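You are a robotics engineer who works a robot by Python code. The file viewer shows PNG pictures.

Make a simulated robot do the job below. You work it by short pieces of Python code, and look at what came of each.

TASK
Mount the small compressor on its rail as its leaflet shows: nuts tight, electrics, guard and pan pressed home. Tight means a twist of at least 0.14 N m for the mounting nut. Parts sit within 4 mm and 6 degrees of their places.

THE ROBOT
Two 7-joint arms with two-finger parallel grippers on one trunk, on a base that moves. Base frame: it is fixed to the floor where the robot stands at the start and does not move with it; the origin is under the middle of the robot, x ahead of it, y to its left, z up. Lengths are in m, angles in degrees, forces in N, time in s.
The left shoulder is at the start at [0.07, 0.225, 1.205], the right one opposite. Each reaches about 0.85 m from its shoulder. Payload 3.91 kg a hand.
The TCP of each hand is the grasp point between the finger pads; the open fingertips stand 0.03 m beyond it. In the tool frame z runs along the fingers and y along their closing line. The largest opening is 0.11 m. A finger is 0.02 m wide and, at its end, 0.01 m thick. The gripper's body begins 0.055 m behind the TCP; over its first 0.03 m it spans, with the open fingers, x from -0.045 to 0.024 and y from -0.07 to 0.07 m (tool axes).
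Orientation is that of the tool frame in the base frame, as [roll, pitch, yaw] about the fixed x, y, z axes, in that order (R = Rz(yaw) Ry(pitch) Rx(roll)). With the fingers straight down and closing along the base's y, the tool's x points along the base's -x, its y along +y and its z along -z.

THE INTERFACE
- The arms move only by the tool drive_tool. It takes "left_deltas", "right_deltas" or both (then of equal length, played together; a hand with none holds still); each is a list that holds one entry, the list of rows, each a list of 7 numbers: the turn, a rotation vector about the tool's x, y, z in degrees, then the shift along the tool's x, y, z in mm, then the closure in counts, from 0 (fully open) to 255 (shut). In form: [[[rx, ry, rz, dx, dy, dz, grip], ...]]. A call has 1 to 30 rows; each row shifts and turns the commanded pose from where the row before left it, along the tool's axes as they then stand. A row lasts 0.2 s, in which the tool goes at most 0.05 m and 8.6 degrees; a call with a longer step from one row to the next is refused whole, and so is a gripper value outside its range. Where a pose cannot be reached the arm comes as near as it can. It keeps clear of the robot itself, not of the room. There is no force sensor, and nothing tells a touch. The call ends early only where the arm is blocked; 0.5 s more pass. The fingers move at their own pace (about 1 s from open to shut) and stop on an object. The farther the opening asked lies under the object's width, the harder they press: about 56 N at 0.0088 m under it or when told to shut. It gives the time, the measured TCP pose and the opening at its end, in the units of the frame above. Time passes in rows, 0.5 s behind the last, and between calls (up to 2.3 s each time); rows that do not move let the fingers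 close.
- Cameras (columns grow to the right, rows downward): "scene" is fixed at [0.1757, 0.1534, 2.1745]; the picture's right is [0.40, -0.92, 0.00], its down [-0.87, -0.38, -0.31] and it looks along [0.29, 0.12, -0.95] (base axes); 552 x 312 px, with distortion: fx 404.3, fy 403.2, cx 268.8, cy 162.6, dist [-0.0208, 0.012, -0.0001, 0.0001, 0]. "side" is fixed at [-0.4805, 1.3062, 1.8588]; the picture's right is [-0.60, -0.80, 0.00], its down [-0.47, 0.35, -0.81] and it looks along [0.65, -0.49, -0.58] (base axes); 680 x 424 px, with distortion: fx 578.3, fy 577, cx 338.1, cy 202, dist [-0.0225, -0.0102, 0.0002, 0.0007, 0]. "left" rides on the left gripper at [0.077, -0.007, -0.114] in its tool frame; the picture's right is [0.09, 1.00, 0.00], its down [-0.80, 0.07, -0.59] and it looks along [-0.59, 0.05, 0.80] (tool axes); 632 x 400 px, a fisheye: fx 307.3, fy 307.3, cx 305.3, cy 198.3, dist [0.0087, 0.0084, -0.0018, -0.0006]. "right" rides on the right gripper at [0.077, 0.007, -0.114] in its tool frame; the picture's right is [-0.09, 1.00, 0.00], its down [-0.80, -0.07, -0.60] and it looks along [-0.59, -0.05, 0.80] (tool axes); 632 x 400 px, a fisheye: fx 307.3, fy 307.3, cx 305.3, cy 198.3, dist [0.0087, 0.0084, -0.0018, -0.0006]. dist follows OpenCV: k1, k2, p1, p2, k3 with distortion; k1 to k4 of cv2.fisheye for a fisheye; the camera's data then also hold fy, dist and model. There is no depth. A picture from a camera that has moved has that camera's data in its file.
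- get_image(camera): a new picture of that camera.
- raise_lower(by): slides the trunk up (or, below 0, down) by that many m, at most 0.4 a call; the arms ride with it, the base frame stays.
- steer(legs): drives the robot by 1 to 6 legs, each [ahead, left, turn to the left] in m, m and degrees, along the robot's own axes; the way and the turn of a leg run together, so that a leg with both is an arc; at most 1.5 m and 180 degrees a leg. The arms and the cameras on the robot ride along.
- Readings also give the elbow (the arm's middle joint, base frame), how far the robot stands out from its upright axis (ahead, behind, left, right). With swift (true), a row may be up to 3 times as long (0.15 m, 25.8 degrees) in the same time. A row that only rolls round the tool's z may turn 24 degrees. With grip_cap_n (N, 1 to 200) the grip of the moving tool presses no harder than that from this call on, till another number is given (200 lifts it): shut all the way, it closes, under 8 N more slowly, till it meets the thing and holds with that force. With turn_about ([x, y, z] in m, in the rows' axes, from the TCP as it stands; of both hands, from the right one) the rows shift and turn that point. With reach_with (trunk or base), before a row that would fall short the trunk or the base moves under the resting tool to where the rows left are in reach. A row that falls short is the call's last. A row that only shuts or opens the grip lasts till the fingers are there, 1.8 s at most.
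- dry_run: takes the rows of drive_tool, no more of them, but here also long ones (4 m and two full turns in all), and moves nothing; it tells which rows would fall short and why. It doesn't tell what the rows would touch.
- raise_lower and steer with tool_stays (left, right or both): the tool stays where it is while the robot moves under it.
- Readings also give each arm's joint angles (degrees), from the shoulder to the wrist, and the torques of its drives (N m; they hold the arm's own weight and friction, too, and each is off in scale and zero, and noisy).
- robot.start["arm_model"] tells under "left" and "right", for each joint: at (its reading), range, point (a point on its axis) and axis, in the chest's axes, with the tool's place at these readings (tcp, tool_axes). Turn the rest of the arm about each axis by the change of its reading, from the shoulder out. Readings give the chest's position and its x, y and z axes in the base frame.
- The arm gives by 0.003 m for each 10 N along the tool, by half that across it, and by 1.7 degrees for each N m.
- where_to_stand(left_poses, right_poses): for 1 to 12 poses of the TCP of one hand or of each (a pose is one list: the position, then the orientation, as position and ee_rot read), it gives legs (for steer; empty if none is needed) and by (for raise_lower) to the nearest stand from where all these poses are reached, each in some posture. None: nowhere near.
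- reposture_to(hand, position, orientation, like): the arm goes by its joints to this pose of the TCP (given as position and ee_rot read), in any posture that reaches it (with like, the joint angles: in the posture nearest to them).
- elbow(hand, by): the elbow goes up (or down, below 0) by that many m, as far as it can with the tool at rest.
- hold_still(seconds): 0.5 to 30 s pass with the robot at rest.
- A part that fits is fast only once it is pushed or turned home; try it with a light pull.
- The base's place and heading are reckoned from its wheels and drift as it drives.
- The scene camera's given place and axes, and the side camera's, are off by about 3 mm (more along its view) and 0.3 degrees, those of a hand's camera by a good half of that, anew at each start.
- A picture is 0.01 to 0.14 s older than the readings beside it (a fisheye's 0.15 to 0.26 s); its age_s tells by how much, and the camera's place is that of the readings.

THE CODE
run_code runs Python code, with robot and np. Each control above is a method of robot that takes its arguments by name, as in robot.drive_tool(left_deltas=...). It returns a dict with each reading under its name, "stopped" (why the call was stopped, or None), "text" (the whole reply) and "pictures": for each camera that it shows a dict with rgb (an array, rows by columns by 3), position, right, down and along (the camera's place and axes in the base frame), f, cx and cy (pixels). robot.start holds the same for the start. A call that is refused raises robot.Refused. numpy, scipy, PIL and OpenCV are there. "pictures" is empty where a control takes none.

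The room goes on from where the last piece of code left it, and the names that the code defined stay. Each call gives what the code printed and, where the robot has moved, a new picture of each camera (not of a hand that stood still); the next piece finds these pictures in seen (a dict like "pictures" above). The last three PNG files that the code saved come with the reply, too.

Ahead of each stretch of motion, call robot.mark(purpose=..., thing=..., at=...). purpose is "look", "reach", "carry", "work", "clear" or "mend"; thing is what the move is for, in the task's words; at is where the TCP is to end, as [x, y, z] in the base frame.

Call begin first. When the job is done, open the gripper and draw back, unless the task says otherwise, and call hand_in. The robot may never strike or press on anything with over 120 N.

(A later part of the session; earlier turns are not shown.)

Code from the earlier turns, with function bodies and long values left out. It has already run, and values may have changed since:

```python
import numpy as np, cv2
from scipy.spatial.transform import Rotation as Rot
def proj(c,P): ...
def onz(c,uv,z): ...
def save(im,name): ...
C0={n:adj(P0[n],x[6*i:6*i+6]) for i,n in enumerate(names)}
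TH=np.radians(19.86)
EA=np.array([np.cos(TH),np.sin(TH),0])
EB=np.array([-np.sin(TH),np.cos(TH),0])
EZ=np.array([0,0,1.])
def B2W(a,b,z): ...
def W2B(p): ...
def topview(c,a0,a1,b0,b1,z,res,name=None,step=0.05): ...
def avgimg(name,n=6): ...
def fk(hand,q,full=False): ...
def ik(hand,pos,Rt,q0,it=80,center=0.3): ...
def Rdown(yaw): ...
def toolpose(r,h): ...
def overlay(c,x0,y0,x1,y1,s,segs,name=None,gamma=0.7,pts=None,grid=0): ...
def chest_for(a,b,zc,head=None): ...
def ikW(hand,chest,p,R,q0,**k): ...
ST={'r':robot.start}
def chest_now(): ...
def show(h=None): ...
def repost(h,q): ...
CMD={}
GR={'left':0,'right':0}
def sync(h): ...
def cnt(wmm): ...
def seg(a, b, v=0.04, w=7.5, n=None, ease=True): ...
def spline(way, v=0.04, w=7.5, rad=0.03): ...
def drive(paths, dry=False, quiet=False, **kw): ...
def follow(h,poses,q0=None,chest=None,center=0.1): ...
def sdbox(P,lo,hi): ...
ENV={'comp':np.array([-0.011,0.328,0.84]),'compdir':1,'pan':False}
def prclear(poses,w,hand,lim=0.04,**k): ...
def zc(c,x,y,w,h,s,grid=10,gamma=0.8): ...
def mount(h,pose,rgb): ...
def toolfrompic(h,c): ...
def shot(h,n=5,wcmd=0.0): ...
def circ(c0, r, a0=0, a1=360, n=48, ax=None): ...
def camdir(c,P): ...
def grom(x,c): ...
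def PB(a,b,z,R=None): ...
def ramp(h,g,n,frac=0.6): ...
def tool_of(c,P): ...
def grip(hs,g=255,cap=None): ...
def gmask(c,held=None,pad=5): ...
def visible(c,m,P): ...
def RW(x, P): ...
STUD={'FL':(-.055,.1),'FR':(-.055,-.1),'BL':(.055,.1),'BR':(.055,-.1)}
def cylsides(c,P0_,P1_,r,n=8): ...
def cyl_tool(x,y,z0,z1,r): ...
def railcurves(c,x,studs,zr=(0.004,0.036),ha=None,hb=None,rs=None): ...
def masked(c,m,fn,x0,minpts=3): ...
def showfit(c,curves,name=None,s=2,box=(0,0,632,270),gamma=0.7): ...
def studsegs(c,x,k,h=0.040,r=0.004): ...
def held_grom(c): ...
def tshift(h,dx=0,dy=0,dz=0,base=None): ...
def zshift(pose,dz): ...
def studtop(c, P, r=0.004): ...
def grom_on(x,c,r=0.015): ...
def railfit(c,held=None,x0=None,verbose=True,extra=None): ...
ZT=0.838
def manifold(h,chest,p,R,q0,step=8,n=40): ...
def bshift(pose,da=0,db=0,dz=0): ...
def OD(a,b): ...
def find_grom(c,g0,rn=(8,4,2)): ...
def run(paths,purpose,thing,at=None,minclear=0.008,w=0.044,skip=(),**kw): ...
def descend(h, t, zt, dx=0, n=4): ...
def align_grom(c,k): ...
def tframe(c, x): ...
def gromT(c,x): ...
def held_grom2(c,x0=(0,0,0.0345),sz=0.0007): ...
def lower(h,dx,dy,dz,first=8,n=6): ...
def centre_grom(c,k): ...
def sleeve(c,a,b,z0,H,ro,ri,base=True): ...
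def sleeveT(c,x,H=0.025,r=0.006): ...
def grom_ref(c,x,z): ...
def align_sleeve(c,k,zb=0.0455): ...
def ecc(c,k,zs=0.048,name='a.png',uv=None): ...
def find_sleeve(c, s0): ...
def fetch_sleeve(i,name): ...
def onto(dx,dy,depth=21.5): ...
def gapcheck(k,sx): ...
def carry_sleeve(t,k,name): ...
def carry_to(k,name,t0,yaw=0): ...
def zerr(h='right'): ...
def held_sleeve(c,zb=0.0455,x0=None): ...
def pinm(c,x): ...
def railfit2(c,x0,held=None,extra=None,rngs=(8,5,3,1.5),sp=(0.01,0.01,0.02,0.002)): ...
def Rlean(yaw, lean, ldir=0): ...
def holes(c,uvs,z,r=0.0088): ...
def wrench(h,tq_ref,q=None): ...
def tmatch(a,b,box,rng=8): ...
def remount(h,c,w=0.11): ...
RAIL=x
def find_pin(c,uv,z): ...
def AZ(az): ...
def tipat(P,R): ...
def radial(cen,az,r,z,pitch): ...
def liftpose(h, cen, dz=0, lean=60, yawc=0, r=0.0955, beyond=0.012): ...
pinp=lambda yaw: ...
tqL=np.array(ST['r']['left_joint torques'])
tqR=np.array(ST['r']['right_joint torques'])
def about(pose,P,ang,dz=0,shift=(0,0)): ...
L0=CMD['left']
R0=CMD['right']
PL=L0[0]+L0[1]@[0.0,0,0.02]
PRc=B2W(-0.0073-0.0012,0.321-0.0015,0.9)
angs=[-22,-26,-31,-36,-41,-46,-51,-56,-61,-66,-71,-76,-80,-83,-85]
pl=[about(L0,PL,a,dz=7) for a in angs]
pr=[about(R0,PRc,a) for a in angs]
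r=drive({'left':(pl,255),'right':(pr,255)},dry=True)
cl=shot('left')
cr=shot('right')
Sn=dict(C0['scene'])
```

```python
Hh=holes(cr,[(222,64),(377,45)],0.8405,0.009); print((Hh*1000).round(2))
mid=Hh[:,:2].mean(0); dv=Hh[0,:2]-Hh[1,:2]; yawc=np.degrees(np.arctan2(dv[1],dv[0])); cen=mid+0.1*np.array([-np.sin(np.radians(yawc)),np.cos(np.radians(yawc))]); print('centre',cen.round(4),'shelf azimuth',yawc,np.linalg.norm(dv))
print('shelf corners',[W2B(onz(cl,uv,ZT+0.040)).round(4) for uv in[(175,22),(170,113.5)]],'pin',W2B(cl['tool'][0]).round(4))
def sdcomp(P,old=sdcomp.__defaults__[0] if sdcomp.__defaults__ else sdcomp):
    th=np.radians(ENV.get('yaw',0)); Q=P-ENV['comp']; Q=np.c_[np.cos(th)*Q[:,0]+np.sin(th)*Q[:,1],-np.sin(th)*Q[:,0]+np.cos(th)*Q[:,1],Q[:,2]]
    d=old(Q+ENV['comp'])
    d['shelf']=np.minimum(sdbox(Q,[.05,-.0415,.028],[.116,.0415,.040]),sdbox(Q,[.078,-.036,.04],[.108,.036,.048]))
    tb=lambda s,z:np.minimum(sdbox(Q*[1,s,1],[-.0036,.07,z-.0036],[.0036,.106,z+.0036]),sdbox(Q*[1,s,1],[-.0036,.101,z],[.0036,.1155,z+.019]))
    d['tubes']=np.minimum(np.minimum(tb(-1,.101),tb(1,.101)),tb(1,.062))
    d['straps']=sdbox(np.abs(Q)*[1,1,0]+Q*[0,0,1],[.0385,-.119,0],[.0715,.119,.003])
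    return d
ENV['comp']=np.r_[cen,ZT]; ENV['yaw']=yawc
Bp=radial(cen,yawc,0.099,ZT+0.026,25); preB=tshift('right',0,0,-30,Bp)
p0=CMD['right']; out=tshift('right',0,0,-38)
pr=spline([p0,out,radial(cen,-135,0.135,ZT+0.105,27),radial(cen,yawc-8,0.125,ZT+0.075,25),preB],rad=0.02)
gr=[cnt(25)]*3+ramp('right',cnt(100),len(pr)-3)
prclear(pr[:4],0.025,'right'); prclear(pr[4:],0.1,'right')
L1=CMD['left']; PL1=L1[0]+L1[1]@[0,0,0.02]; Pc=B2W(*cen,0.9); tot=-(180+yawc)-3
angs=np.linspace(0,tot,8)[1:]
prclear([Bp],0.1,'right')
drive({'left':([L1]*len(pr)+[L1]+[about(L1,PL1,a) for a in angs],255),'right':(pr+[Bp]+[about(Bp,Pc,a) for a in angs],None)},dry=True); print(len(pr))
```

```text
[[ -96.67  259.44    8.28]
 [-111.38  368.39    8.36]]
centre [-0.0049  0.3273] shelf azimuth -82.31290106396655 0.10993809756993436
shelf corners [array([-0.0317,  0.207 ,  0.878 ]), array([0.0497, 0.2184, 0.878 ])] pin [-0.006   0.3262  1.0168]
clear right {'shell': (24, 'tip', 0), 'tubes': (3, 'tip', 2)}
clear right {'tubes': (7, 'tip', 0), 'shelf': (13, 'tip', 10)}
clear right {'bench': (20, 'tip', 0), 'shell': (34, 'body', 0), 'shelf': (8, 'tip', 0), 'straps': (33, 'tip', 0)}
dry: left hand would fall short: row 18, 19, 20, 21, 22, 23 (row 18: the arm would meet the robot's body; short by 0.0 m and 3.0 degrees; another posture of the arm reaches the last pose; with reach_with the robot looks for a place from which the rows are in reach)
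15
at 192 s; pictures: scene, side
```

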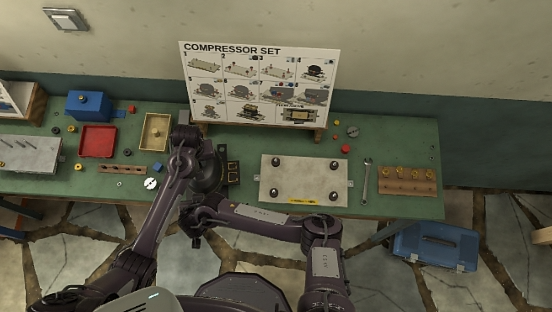

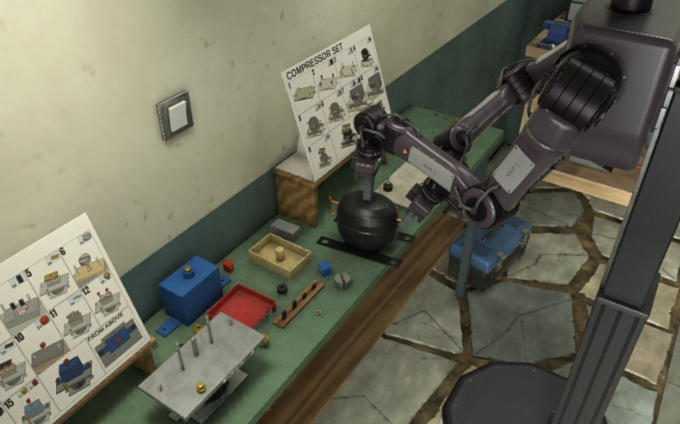

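```python
robot.mark(purpose='reach',thing='compressor shelf',at=Bp[0].round(4).tolist())
Lr=bshift(L1,2.5,5,-5)
drive({'left':([Lr,Lr],[255,cnt(26)]),'right':([CMD['right']]*2,[255,cnt(25)])})
out=tshift('right',0,0,-48)
pr=spline([CMD['right'],out,radial(cen,-135,0.135,ZT+0.11,27),radial(cen,yawc-8,0.125,ZT+0.075,25),preB],rad=0.02)
gr=[cnt(25)]*3+ramp('right',cnt(102),len(pr)-3)
tgt=PB(cen[0]-0.001,cen[1]-0.001,1.0165,Rdown(112)); pl=seg(Lr,tgt,n=len(pr))
prclear(pr[:5],0.025,'right')
run({'left':(pl,None),'right':(pr,gr)},'reach','compressor shelf',Bp[0],w=0.03,minclear=-0.003)
cl=shot('left'); cr=shot('right')
pc,tp=find_pin(cl,tuple(proj(cl,B2W(*cen,0.999))[0]),0.999)
def shelfm(c,x,ztop=None):
    # outline of the shelf's top; x = centre a, b, azimuth of the shelf (rad)
    z=ENV['comp'][2]+0.040 if ztop is None else ztop; e1=AZ(np.degrees(x[2])); e2=AZ(np.degrees(x[2])+90); P=B2W(x[0],x[1],z)
    return [np.linspace(P+e1*.1155-e2*.039,P+e1*.1155+e2*.039,16)]+[np.linspace(P+e1*.075+s*e2*.041,P+e1*.113+s*e2*.041,10) for s in(1,-1)]
overlay(cr,150,0,470,240,4,[(q,(255,0,0)) for q in shelfm(cr,[*cen,np.radians(yawc)])],'a.png',gamma=0.5)
```

```text
left abz [  -4.4  326.9 1014.9] err [ 1.5  2.2 -1.8] [ 0.1   0.2  -0.04] w 26.3 q [19, -3, -18, 81, 16, -100, 18] tq [12.98, -3.09, 0.83, 8.61, -0.05, -0.1, -0.01]
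right abz [-117.7  314.   954.8] err [ 2.4  3.  -2.2] [0.18 0.1  0.14] w 25.1 q [45, 6, -90, 82, -44, -68, 127] tq [13.67, -4.24, 9.11, 6.71, 0.53, -0.21, 0.09]
clear right {'shell': (25, 'tip', 0), 'tubes': (7, 'tip', 0)}
clear left {'shell': (5, 'tip', 13), 'pin': (7, 'tip', 2)}
clear right {'shell': (25, 'tip', 0), 'tubes': (9, 'tip', 3), 'shelf': (6, 'tip', 14)}
dry: every row is in reach
left abz [  -4.1  328.  1015.7] err [ 1.9  1.7 -0.8] [-0.1  -0.1   0.16] w 26.3 q [26, -2, -30, 74, 59, -103, 81] tq [13.85, -2.35, 1.72, 7.74, -0.07, -0.06, -0.08]
right abz [ 14.6 206.3 917.7] err [ 2.9  2.3 -0.7] [ 0.12 -0.1   0.04] w 102.1 q [68, 6, -114, 43, -41, 23, 38] tq [21.22, -1.0, 7.57, 0.19, 0.42, 0.38, 0.08]
  fit rms px 0.57 used [12, 5, 4, 5, 8, 8]
pin [ -5.83 327.15] in tool [ 0.6   1.96 16.65]
at 198 s; pictures: scene, right, left, side, b.png, a.png
```

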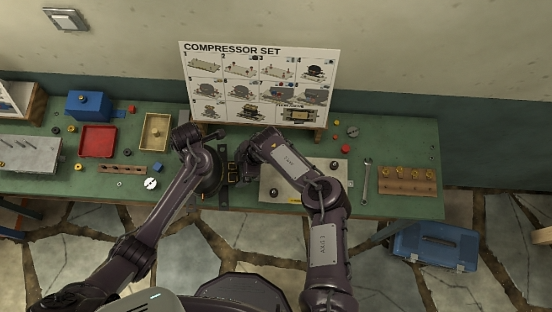

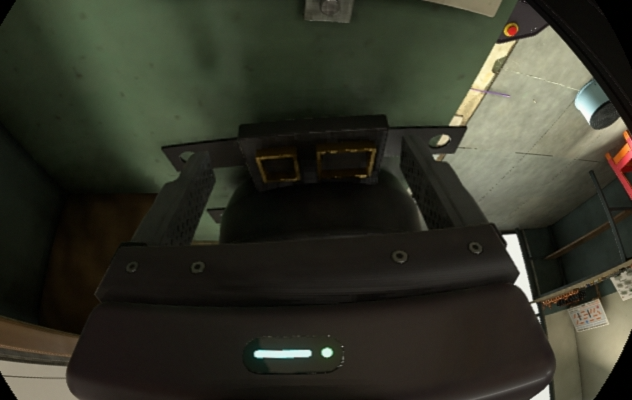

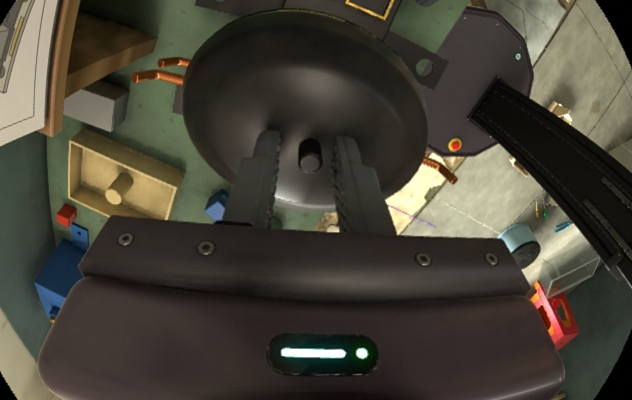

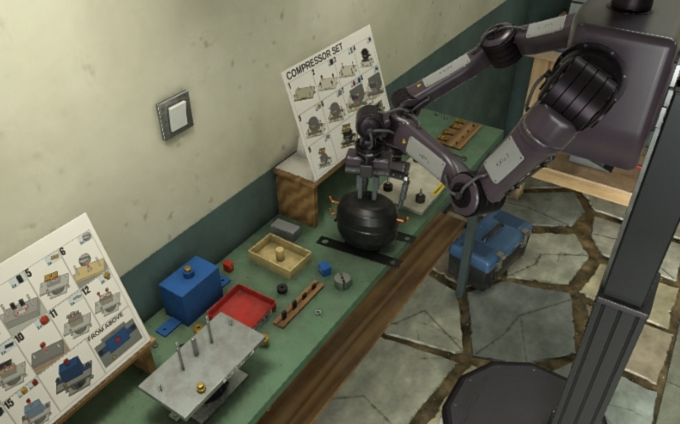

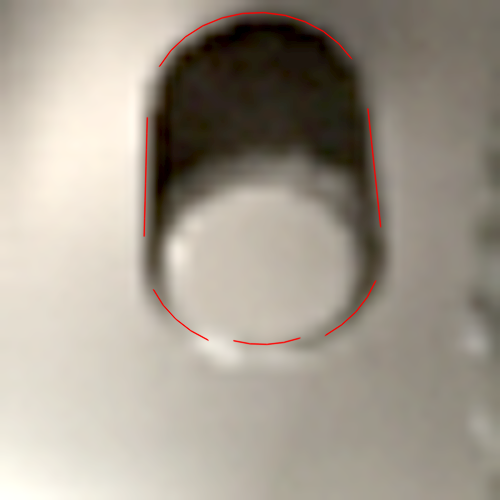

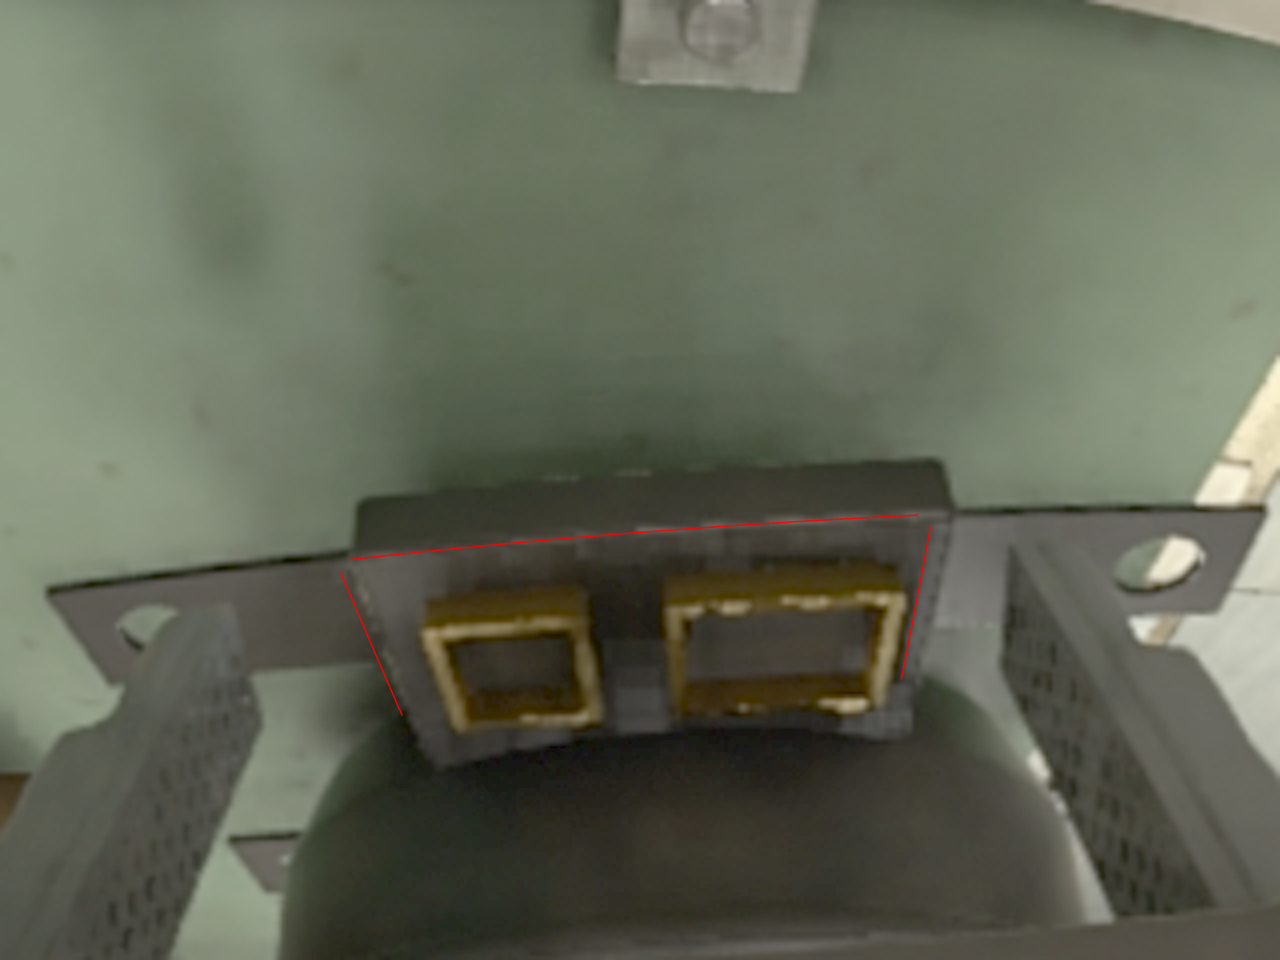

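```python
sm=(onz(cr,(237.8,139.3),ZT+0.04)+onz(cr,(388,127.5),ZT+0.04))/2; ty=tool_of(cr,sm)*1000; print(ty,np.linalg.norm(onz(cr,(237.8,139.3),ZT+0.04)-onz(cr,(388,127.5),ZT+0.04)))
pl=seg(CMD['left'],tshift('left',0,1.9,1.0),n=4); a=tshift('right',0,ty[1],8); pr=[a]+seg(a,tshift('right',0,ty[1],30),n=3)
run({'left':(pl,None),'right':(pr,None)},'reach','compressor shelf',w=0.03,minclear=-0.01)
tqL=np.array(ST['r']['left_joint torques'])
grip(['left','right'],255,200)
L1=CMD['left']; R1=CMD['right']; PL1=L1[0]+L1[1]@[0,0,0.02]; Pc=B2W(cen[0]-0.003,cen[1]-0.002,0.9)
tot=-(180+yawc)-0.4-2.0
w_=np.r_[0,0,0.3,0.6,np.ones(16),0.6,0.3]; angs=np.cumsum(w_)/w_.sum()*tot; print(angs.round(1))
pl=[about(L1,PL1,a,dz=min(7,3.5*(i+1))) for i,a in enumerate(angs)]; pr=[about(R1,Pc,a) for a in angs]
r=drive({'left':(pl,255),'right':(pr,255)},dry=True)
assert 'every row' in r['text']
robot.mark(purpose='work',thing='compressor',at=pr[-1][0].round(4).tolist())
drive({'left':(pl,255),'right':(pr,255)})
cl=shot('left'); cr=shot('right')
```

```text
[10.56470593  5.04314356 38.84674846] 0.08245694447172314
clear left {'shell': (3, 'tip', 3), 'pin': (6, 'tip', 3)}
clear right {'bench': (20, 'tip', 3), 'shell': (28, 'tip', 3), 'shelf': (-5, 'tip', 2)}
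dry: every row is in reach
left abz [  -6.2  327.6 1013.7] err [ 1.5  2.1 -1.8] [-0.1  -0.1   0.16] w 26.3 q [25, -2, -30, 74, 59, -103, 81] tq [12.98, -3.33, 1.7, 7.62, -0.04, -0.11, -0.03]
right abz [  6.2 219.2 889.8] err [ 1.1  3.2 -1.4] [ 0.12 -0.1   0.04] w 102.1 q [64, 2, -116, 35, -39, 25, 38] tq [21.49, -0.95, 6.62, -0.04, 0.44, 0.18, 0.11]
left abz [  -6.8  326.4 1014.4] err [ 0.9  0.8 -1.1] [-0.1  -0.1   0.16] w 11.3 q [25, -2, -30, 74, 59, -103, 81] tq [13.97, -2.32, 1.96, 8.0, -0.02, 0.35, -0.03]
right abz [  7.2 219.  890. ] err [ 2.2  3.1 -1.2] [ 0.12 -0.2   0.04] w 83.7 q [64, 1, -116, 34, -39, 26, 38] tq [20.32, -0.95, 5.24, -1.6, 0.27, 0.31, 0.08]
[  -0.    -0.    -1.7   -5.1  -10.7  -16.3  -21.9  -27.6  -33.2  -38.8  -44.4  -50.   -55.7  -61.3  -66.9  -72.5  -78.2  -83.8  -89.4  -95.   -98.4 -100.1]
dry: every row is in reach
left abz [  -6.6  330.7 1015.3] err [ 1.1  5.2 -7.2] [-0.2   0.4   0.07] w 11.4 q [18, -5, -12, 82, -4, -101, 29] tq [19.24, -7.06, -0.73, 14.24, -0.21, 0.69, -0.02]
right abz [-113.9  332.6  890.3] err [ 3.9  0.9 -0.9] [ 0.56  0.19 -0.95] w 84.2 q [36, -1, -85, 64, -27, -66, 110] tq [10.02, -8.98, 5.61, 8.62, 0.5, 0.55, 0.23]
at 206 s; pictures: scene, right, left, side
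```

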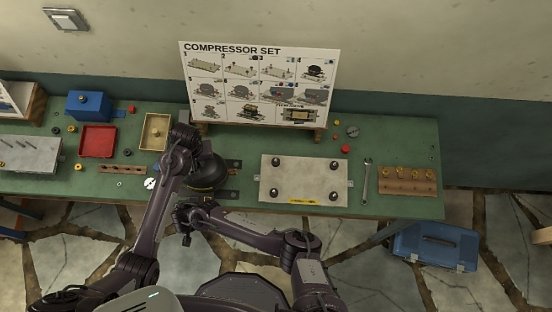

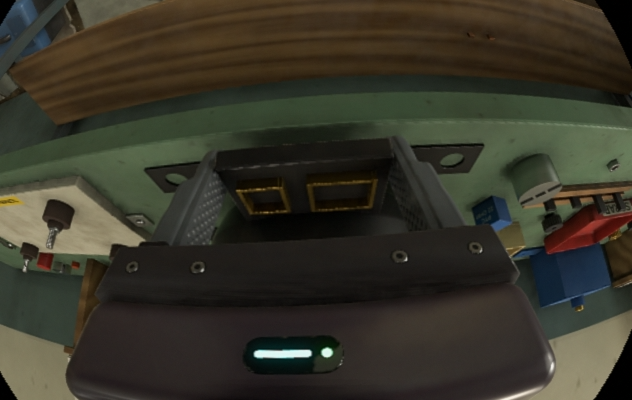

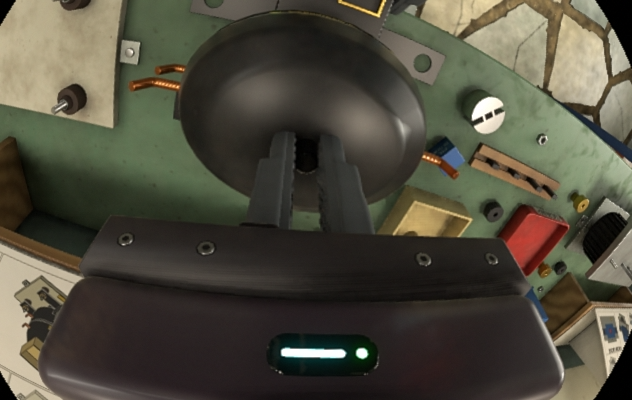

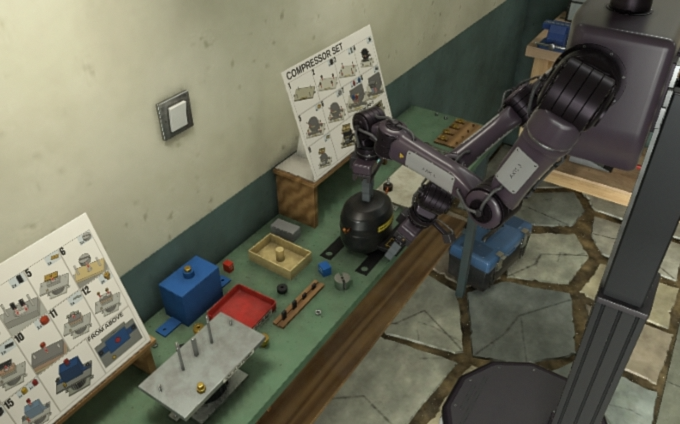

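```python
import inspect
show()
for cam in ['scene','side','left','right']:
    r=robot.get_image(camera=cam)
    from PIL import Image
    im=Image.fromarray(r['pictures'][cam]['rgb'])
    if cam in('scene','side'):
        globals()['im_'+cam]=im
    else: globals()['im_'+cam]=im
W=Image.new('RGB',(1264,400)); W.paste(im_left,(0,0)); W.paste(im_right,(632,0)); W.save('hands.png')
im_scene.resize((1104,624),Image.LANCZOS).save('scene.png'); im_side.resize((1360,848),Image.LANCZOS).save('side.png')
print(CMD, GR)
```

```text
left abz [  -6.6  330.7 1015.3] rot [11.8 -0.4 -0.2] w 11.4 q [17.9, -4.8, -12.3, 82.2, -4.0, -100.8, 29.1] tq [19.24, -7.06, -0.73, 14.24, -0.21, 0.69, -0.02]
right abz [-113.9  332.6  890.3] rot [-1.4 24.8  1. ] w 84.2 q [36.0, -1.4, -84.8, 64.4, -26.9, -66.0, 110.5] tq [10.02, -8.98, 5.61, 8.62, 0.5, 0.55, 0.23]
t 206.1 chest [-531.  221. 1439.] head [-0.0091, 0.2197, 19.8]
{'left': (array([0.45632838, 0.50157523, 1.0225    ]), array([[-0.85014183, -0.52655377,  0.        ],
       [-0.52655377,  0.85014183,  0.        ],
       [ 0.        ,  0.        , -1.        ]])), 'right': (array([0.35063605, 0.46990894, 0.89118923]), array([[-0.86455115, -0.30003991,  0.40314682],
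       [-0.2719285 ,  0.95392665,  0.12680234],
       [-0.42261826,  0.        , -0.90630779]]))} {'left': 255, 'right': 255}
at 206 s; pictures: hands.png, scene.png, side.png
```

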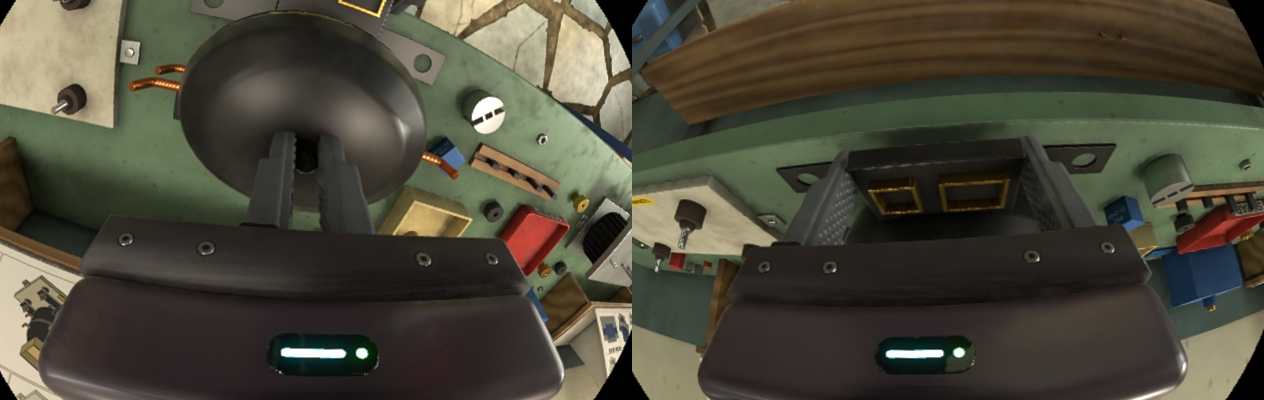

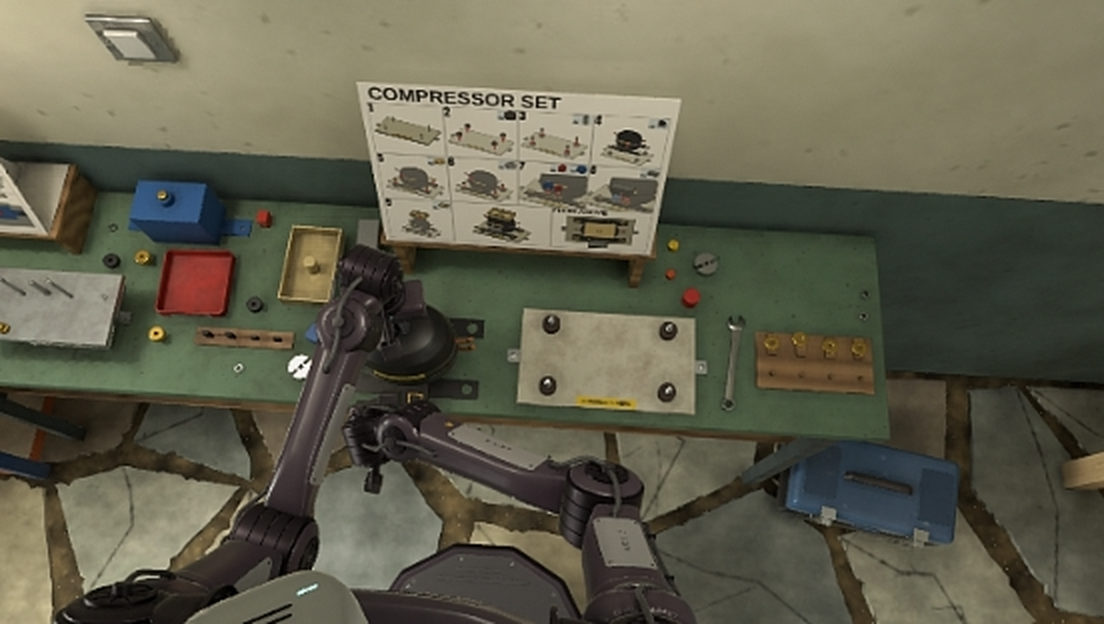

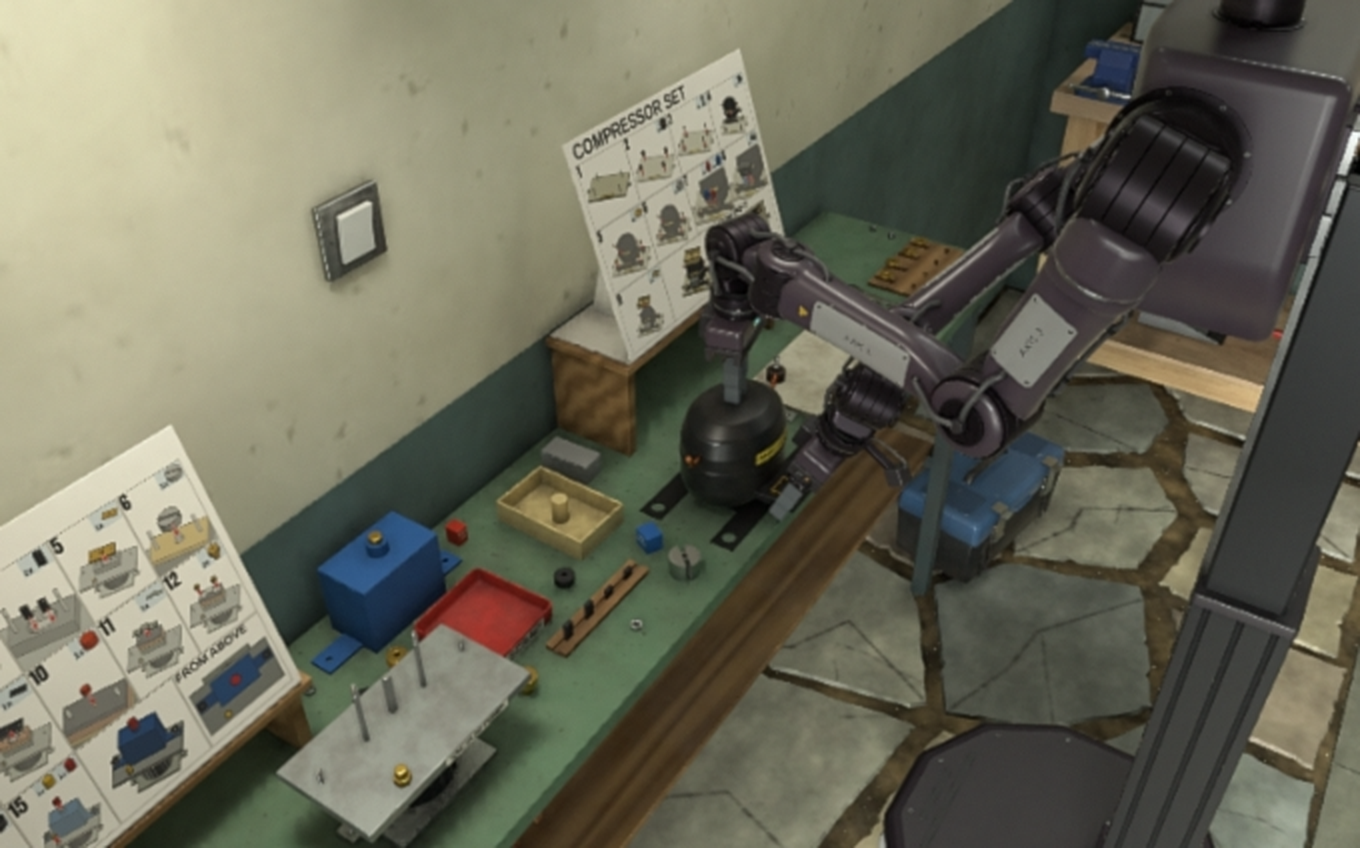

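```python
cl=shot('left'); cr=shot('right')
hl=holes(cl,[(423,62)],0.8405,0.009); hr=holes(cr,[(176,180),(452,159)],0.8405,0.009)
print((hl*1000).round(1),(hr*1000).round(1))
d=hr[1,:2]-hr[0,:2]; print(np.linalg.norm(d),np.degrees(np.arctan2(-d[0],d[1])))
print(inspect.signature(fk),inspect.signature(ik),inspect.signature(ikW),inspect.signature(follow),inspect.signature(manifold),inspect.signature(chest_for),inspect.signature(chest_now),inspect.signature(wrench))
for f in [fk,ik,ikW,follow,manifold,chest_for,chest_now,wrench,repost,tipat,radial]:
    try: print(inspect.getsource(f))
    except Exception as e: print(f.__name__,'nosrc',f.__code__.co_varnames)
```

```text
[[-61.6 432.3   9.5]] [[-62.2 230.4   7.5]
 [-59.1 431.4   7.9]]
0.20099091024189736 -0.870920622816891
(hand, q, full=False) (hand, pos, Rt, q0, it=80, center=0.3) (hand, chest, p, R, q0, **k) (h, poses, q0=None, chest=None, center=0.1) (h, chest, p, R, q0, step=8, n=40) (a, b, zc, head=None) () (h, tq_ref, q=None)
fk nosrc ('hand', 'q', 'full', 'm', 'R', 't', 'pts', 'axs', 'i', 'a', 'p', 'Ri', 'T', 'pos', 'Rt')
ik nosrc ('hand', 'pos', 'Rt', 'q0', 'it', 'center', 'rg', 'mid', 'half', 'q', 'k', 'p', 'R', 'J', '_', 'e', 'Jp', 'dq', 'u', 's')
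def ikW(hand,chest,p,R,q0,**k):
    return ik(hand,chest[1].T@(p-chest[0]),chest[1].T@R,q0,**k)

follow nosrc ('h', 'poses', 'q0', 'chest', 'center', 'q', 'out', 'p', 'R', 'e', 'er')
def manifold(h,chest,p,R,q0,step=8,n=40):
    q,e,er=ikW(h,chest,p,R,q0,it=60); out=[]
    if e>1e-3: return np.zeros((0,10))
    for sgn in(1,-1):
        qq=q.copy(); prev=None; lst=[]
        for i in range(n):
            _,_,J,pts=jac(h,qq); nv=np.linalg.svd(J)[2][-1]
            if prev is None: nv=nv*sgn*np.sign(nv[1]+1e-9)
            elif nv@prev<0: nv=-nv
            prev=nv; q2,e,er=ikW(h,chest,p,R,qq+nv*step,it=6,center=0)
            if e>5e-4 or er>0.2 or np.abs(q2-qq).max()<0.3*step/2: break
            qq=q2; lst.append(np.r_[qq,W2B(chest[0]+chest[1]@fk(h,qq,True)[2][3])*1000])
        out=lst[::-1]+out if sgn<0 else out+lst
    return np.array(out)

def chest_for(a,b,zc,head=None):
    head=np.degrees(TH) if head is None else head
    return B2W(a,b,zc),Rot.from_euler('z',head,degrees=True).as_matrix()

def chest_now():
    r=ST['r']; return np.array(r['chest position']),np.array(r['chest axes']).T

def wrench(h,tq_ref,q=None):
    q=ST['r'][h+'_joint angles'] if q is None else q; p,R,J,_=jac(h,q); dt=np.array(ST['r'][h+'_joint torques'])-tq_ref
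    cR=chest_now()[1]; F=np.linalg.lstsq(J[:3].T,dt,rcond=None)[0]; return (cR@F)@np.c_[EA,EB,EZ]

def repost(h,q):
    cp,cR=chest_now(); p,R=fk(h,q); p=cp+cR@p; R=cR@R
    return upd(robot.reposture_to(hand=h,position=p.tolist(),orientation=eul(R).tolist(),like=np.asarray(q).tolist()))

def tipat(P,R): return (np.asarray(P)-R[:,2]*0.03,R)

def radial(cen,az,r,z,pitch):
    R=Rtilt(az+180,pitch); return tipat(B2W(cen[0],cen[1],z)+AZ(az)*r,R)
at 206 s; pictures: none, as the robot has not moved
```

```python
print(STUD)
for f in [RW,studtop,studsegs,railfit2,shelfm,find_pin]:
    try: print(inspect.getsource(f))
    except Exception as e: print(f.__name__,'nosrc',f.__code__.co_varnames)
def CW(x,P):
    # x: a,b,yaw(rad),z of feet; P in compressor frame (shelf toward -a at yaw 0)
    P=np.atleast_2d(np.array(P,float)); c,s=np.cos(x[2]),np.sin(x[2])
    return np.array([B2W(x[0]+c*p[0]-s*p[1],x[1]+s*p[0]+c*p[1],x[3]+p[2]) for p in P])
def cline(x,pts,n=12):
    pts=np.array(pts,float); return CW(x,np.vstack([np.linspace(pts[i],pts[i+1],n) for i in range(len(pts)-1)]))
def compsegs(x,rh=0.009):
    S=[]
    for sa in(-1,1):
        S.append((cline(x,[[sa*.0385,-.119,.003],[sa*.0715,-.119,.003],[sa*.0715,.119,.003],[sa*.0385,.119,.003],[sa*.0385,-.119,.003]],30),(0,255,255)))
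        for sb in(-1,1): S.append((circ(CW(x,[sa*.055,sb*.1,.003])[0],rh,0,360,30),(255,0,255)))
    for sb,z in[(1,.101),(-1,.101),(-1,.062)]:
        S.append((cline(x,[[0,sb*.083,z],[0,sb*.104,z],[0,sb*.112,z+.016]]),(0,255,0)))
    S.append((circ(CW(x,[0,0,.161])[0],.0057,0,360,20),(255,255,0)))
    return S
XC=np.array([-0.0060,0.3312,-0.008,ZT])
save(np.vstack([overlay(cl,60,0,520,240,3,compsegs(XC)),overlay(cr,80,110,540,240,3,compsegs(XC))]),'o.png')
```

```text
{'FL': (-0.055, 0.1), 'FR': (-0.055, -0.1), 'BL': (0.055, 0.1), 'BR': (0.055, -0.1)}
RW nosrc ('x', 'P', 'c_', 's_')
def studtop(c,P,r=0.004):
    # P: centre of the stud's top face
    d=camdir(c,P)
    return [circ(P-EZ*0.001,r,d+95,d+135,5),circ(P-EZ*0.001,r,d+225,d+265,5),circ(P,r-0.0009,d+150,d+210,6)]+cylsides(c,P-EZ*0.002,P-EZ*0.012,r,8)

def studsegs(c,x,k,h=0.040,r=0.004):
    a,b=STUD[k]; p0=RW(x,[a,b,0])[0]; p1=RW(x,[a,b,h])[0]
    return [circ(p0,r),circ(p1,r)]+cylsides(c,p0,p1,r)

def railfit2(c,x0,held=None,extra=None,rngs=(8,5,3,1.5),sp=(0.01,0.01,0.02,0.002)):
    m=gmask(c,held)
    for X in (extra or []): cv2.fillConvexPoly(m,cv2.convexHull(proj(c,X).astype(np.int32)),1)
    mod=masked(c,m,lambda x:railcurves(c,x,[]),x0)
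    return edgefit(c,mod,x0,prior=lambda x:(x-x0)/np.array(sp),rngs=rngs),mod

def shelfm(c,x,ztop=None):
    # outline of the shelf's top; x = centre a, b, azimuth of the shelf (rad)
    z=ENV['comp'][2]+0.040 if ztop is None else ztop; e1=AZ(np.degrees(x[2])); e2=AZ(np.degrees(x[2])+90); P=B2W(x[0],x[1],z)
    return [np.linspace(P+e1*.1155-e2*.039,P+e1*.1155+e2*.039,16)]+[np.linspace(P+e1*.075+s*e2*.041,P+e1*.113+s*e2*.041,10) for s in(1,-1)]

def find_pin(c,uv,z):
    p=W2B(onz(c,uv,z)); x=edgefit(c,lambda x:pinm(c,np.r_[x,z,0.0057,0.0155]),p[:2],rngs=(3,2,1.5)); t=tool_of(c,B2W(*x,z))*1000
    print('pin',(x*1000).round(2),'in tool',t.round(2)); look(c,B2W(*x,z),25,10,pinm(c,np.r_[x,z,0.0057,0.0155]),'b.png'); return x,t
at 206 s; pictures: o.png
```

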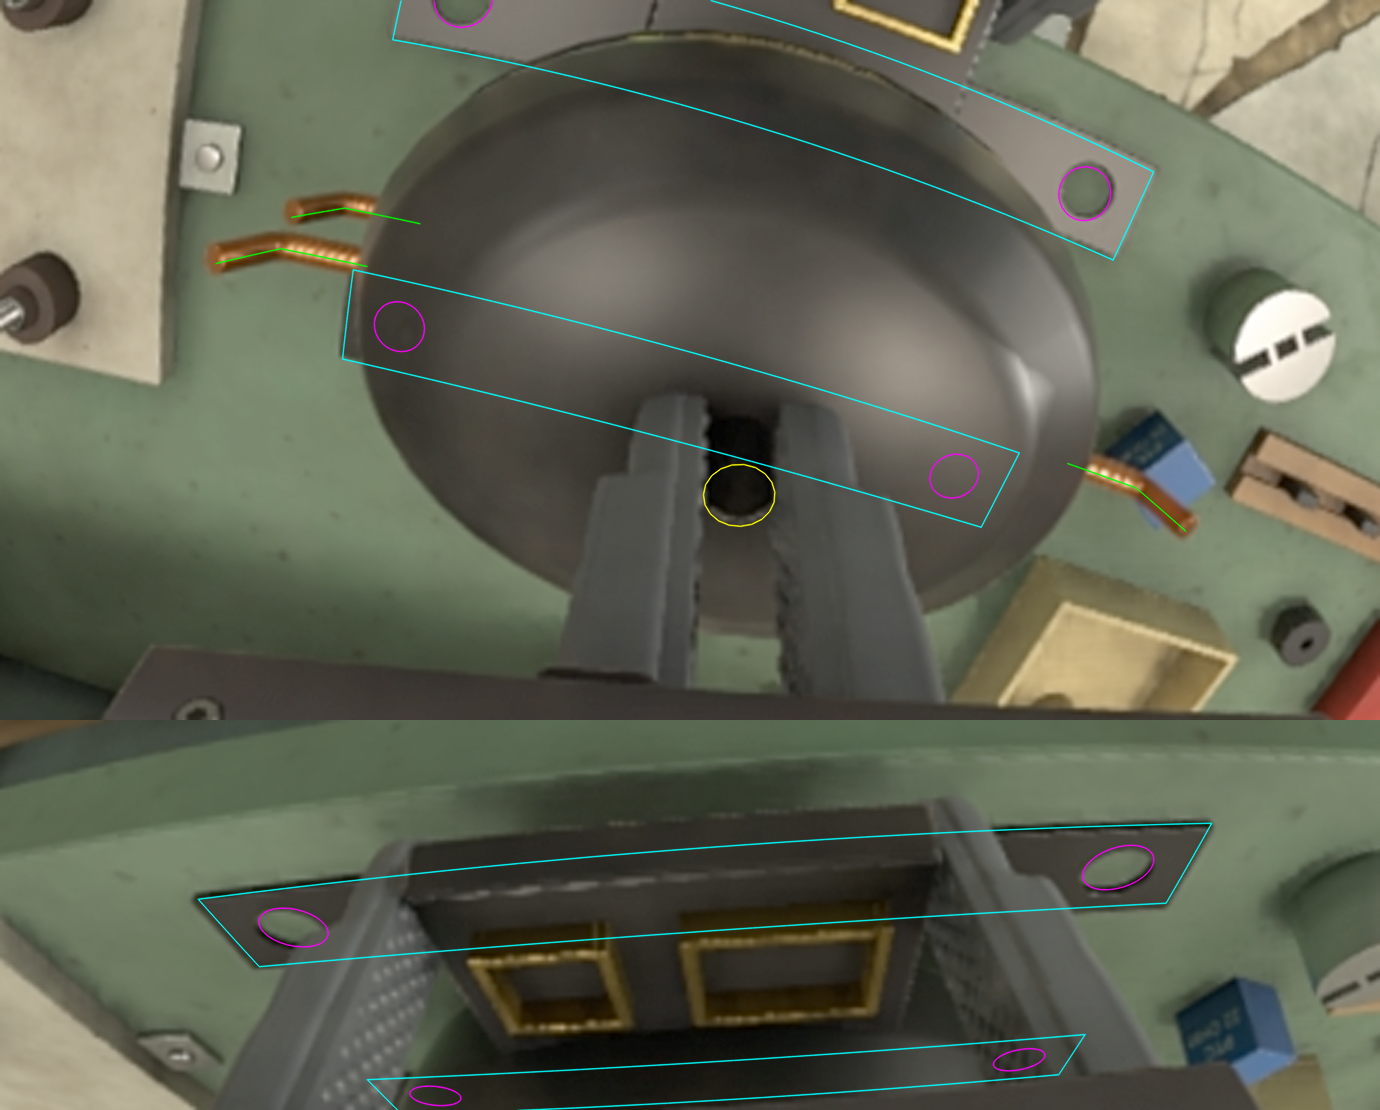

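```python
ENV['comp']=np.array([XC[0],XC[1],ZT]); ENV['yaw']=180+np.degrees(XC[2])
yc=np.degrees(XC[2]); cen=XC[:2]; rc=RAIL[:2]; yr=np.degrees(RAIL[2])
print(np.degrees(TH))
def plan(lean):
    P={}
    for h in('left','right'):
        g=liftpose(h,cen,0,lean,yc); pre=tshift(h,dz=-40,base=g)
        if h=='left':
            a=zshift(CMD[h],22); way=[CMD[h],a,(B2W(-0.05,0.385,1.04),Rlean(-20,25)),pre,g]
        else:
            a=tshift(h,dz=-40); way=[CMD[h],a,(B2W(-0.125,0.27,0.965),Rlean(45,45)),pre,g]
        way+= [liftpose(h,cen,0.07,lean,yc),liftpose(h,(cen+rc)/2,0.07,lean,yc),liftpose(h,rc,0.07,lean,yr),liftpose(h,rc,0.029,lean,yr)]
        P[h]=way
    return P
for lean in(60,):
    P=plan(lean)
    r=drive({h:(P[h][1:],None) for h in P},dry=True); print(r['text'])
    for h in P:
        ps=sum([seg(P[h][i],P[h][i+1],n=4,ease=False) for i in range(len(P[h])-1)],[])
        o=follow(h,ps); print(h); print(np.round(np.array(o)[3::4],1) if not isinstance(o,tuple) else o)
```

```text
19.86
dry: every row is in reach
every row is in reach
left
[[  18.9   -5.2  -12.7   85.3   -3.  -104.7   28.6    0.     0. ]
 [  -3.8    9.7  -11.4  111.1  -17.1  -80.4   11.6    0.     0. ]
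 [  25.9   51.2  -89.4   99.2   44.6  -37.6  -31.9    0.     0. ]
 [  26.9   46.8  -86.1   90.7   38.2  -35.1  -27.9    0.     0. ]
 [  28.6   54.6  -82.5  105.    35.1  -42.   -30.4    0.     0. ]
 [  31.6   25.3  -88.3   92.7   52.5  -54.   -48.7    0.     0. ]
 [  33.7   -6.5  -91.    63.2   55.2  -57.3  -49.6    0.     0. ]
 [  31.1   -9.   -90.8   54.2   50.9  -51.5  -43.4    0.     0. ]]
right
[[  33.     1.8  -80.    75.2  -29.2  -73.8  110.     0.     0. ]
 [  56.1    9.5 -110.5   91.7  -32.6  -77.    97.2    0.     0. ]
 [  71.3   -1.4 -132.6   83.9  -37.3  -74.4   79.7    0.     0. ]
 [  71.1   -3.8 -136.8   75.6  -28.7  -67.8   74.8    0.     0. ]
 [  75.7    5.1 -125.2   88.9  -35.8  -72.9   70.3    0.     0. ]
 [  95.1   17.9 -147.   106.7    1.3  -68.1   60.5   89.5   10.5]
 [  79.2   60.8 -143.8  101.7   36.5  -37.4    2.6    0.     0. ]
 [  64.3   58.6 -131.5   93.7   38.1  -34.5   -0.     0.     0. ]]
at 206 s; pictures: scene, side
```

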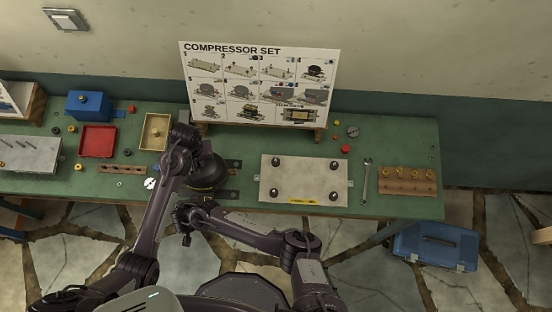

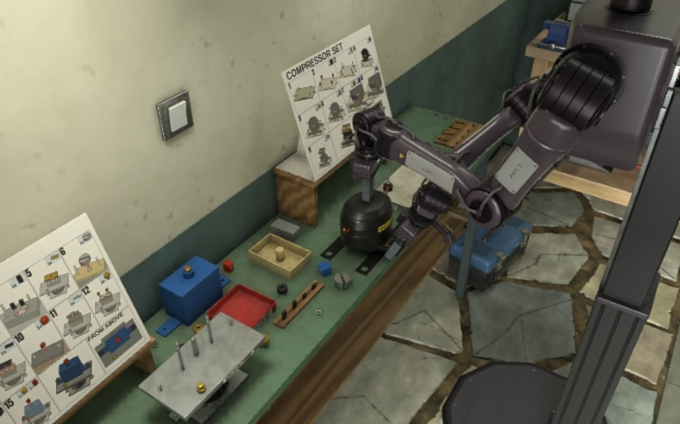

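```python
LEAN=60; BEY=0.015
gL=liftpose('left',cen,0,LEAN,yc,beyond=BEY); gR=liftpose('right',cen,0,LEAN,yc,beyond=BEY)
L0=zshift(CMD['left'],-6.5); R0=CMD['right']
wl=[L0,zshift(L0,26),(B2W(-0.055,0.385,1.045),Rlean(-25,28)),tshift('left',dz=-62,base=gL),tshift('left',dz=-32,base=gL)]
wr=[R0,tshift('right',dz=-42,base=R0),(B2W(-0.135,0.275,0.962),Rlean(42,45)),tshift('right',dz=-62,base=gR),tshift('right',dz=-32,base=gR)]
pl=spline(wl,v=0.035,w=7.0,rad=0.02); pr=spline(wr,v=0.035,w=7.0,rad=0.02); print(len(pl),len(pr))
for h,ps,w in(('left',pl,0.026),('right',pr[:7],0.102),('right',pr[7:],0.06)):
    print(h); prclear(ps,w,h,lim=0.04)
for h,ps in(('left',pl),('right',pr)):
    for p in ps: print(h,(W2B(p[0])*1000).round(0),end='; ')
    print()
for h,g in(('left',gL),('right',gR)): prclear([g],0.022,h,lim=0.04)
```

```text
20 18
left
clear left {'shell': (9, 'tip', 19), 'pin': (4, 'tip', 0), 'tubes': (5, 'tip', 19)}
right
clear right {'bench': (34, 'tip', 0), 'shell': (40, 'tip', 0), 'shelf': (9, 'tip', 0)}
right
clear right {'shell': (10, 'tip', 10), 'tubes': (15, 'tip', 10), 'shelf': (35, 'tip', 2)}
left [  -8.  326. 1030.]; left [ -13.  332. 1042.]; left [ -20.  340. 1043.]; left [ -27.  349. 1043.]; left [ -34.  358. 1044.]; left [ -41.  367. 1044.]; left [ -48.  376. 1045.]; left [ -54.  384. 1044.]; left [ -57.  389. 1039.]; left [ -58.  393. 1033.]; left [ -60.  397. 1026.]; left [ -61.  401. 1020.]; left [ -63.  405. 1013.]; left [ -65.  409. 1007.]; left [ -66.  413. 1000.]; left [-68. 417. 994.]; left [-69. 421. 988.]; left [-71. 425. 981.]; left [-59. 427. 970.]; left [-46. 427. 963.]; 
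right [-124.  332.  904.]; right [-134.  331.  928.]; right [-135.  323.  934.]; right [-135.  315.  939.]; right [-135.  307.  944.]; right [-135.  299.  948.]; right [-135.  291.  953.]; right [-135.  283.  957.]; right [-134.  276.  961.]; right [-127.  270.  964.]; right [-119.  265.  966.]; right [-111.  260.  968.]; right [-103.  255.  970.]; right [-94. 249. 972.]; right [-86. 244. 974.]; right [-78. 239. 976.]; right [-60. 236. 970.]; right [-47. 236. 963.]; 
clear left {'shell': (3, 'tip', 0), 'tubes': (-2, 'tip', 0)}
clear right {'shell': (3, 'tip', 0), 'tubes': (-2, 'tip', 0)}
at 206 s; pictures: none, as the robot has not moved
```

```python
for h in CMD: print(h,(W2B(CMD[h][0])*1000).round(1),(W2B(toolpose(ST['r'],h)[0])*1000).round(1))
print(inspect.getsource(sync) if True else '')
```

```text
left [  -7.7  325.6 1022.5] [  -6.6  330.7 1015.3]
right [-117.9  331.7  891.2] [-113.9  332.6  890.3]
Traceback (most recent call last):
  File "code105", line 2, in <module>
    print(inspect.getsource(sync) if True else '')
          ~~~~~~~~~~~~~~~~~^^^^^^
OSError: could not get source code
at 206 s; pictures: none, as the robot has not moved
```

```python
RS=0.0948
gL=liftpose('left',cen,0,LEAN,yc,r=RS,beyond=BEY); gR=liftpose('right',cen,0,LEAN,yc,r=RS,beyond=BEY)
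L0=(toolpose(ST['r'],'left')[0]+EZ*0.0005,CMD['left'][1]); R0=(toolpose(ST['r'],'right')[0],CMD['right'][1])
wl=[L0,zshift(L0,30),(B2W(-0.055,0.385,1.045),Rlean(-25,28)),tshift('left',dz=-64,base=gL),tshift('left',dz=-34,base=gL)]
wr=[R0,tshift('right',dz=-42,base=R0),(B2W(-0.135,0.275,0.962),Rlean(42,45)),tshift('right',dz=-64,base=gR),tshift('right',dz=-34,base=gR)]
pl=spline(wl,v=0.035,w=7.0,rad=0.012); pr=spline(wr,v=0.035,w=6.3,rad=0.02); n=max(len(pl),len(pr)); print(len(pl),len(pr))
pl=pl+[pl[-1]]*(n-len(pl)); pr=pr+[pr[-1]]*(n-len(pr))
gl=[255,255,cnt(26)]+[cnt(26)]*(n-4)+[cnt(22)]*4; gr=[255,255,cnt(102)]+[cnt(102)]*3+list(np.round(np.linspace(cnt(102),cnt(22),8)))+[cnt(22)]*(n-11)
paths={'left':([L0,L0,L0]+pl,gl),'right':([R0,R0,R0]+pr,gr)}
prclear(pl,0.026,'left'); prclear(pr[:6],0.102,'right'); prclear(pr[6:],0.07,'right')
print((W2B(pl[0][0])*1000).round(1),(W2B(pl[1][0])*1000).round(1))
r=drive(paths,dry=True)
if 'every row' in r['text']:
    robot.mark(purpose='reach',thing='compressor (pipe stubs, both hands)',at=gR[0].round(4).tolist())
    drive(paths); show()
```

```text
20 19
clear left {'shell': (9, 'tip', 19), 'pin': (13, 'tip', 0), 'tubes': (7, 'tip', 19)}
clear right {'bench': (33, 'tip', 0), 'shell': (37, 'tip', 0), 'shelf': (9, 'tip', 0)}
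clear right {'shell': (11, 'tip', 12), 'tubes': (21, 'tip', 12), 'shelf': (32, 'tip', 0)}
[  -6.7  330.8 1037.5] [ -12.1  336.9 1045.7]
dry: every row is in reach
left abz [-46.5 429.7 962.7] err [ 1.2  3.3 -0.8] [-0.    0.26 -0.15] w 22.4 q [20, 50, -81, 97, 42, -35, -34] tq [7.97, 4.65, 5.5, 5.58, 1.26, 0.43, -0.03]
right abz [-48.1 238.6 961.8] err [ 1.1  1.8 -1.7] [-0.    0.27 -0.07] w 21.5 q [72, -4, -135, 81, -40, -72, 84] tq [16.38, -1.76, 7.6, 1.01, 0.15, -0.66, 0.1]
left abz [-46.5 429.7 962.7] rot [-90.2  -0.  -60. ] w 22.4 q [20.4, 49.6, -81.1, 97.3, 41.6, -35.4, -34.1] tq [7.97, 4.65, 5.5, 5.58, 1.26, 0.43, -0.03]
right abz [-48.1 238.6 961.8] rot [89.3 -0.2 60. ] w 21.5 q [71.9, -4.1, -134.6, 80.8, -39.7, -71.8, 84.0] tq [16.38, -1.76, 7.6, 1.01, 0.15, -0.66, 0.1]
t 212.2 chest [-533.  221. 1440.] head [-0.009, 0.2196, 19.8]
at 212 s; pictures: scene, right, left, side
```

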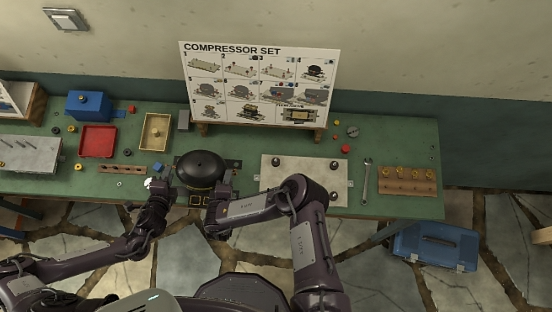

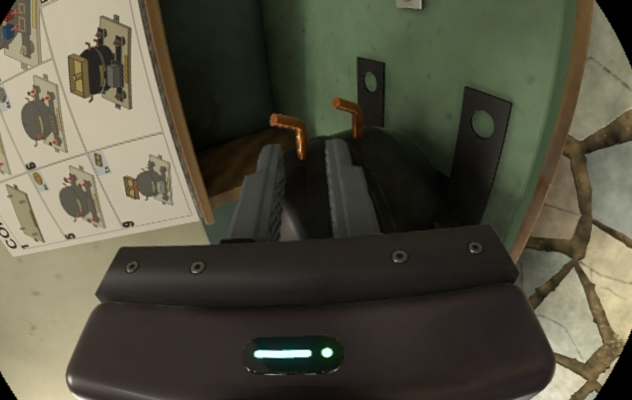

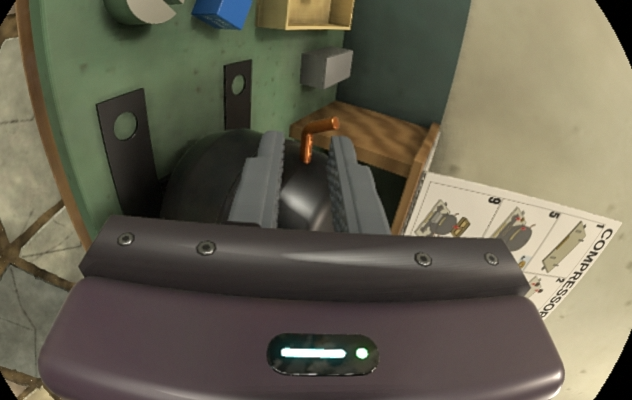

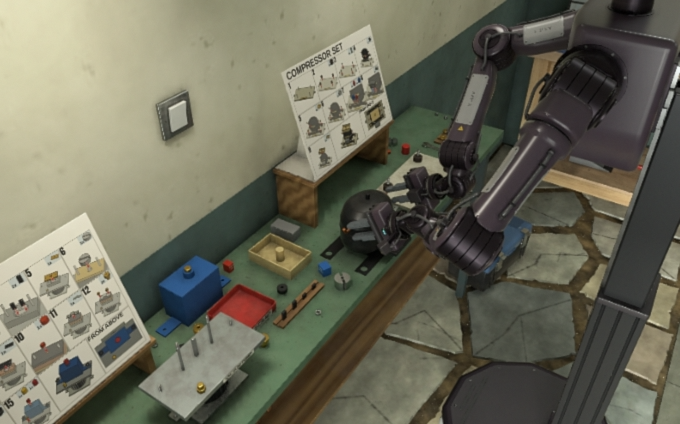

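```python
cl=shot('left'); cr=shot('right')
print(W2B(ST['r']['right_elbow']),W2B(ST['r']['left_elbow']))
def compcurves(x,sb,rh=0.009,stub=None):
    # holes and strap ends on the side sb
    C=[]
    for sa in(-1,1):
        C.append(circ(CW(x,[sa*.055,sb*.1,.003])[0],rh,0,345,24))
        C.append(cline(x,[[sa*.0395,sb*.119,.003],[sa*.0705,sb*.119,.003]],10))
    return C
save(np.vstack([overlay(cl,70,40,370,220,4,compsegs(XC)),overlay(cr,240,40,540,220,4,compsegs(XC))]),'o.png')
```

```text
[-0.18964709  0.02972796  1.3326    ] [-0.39221604  0.65811849  1.2427    ]
at 212 s; pictures: o.png
```

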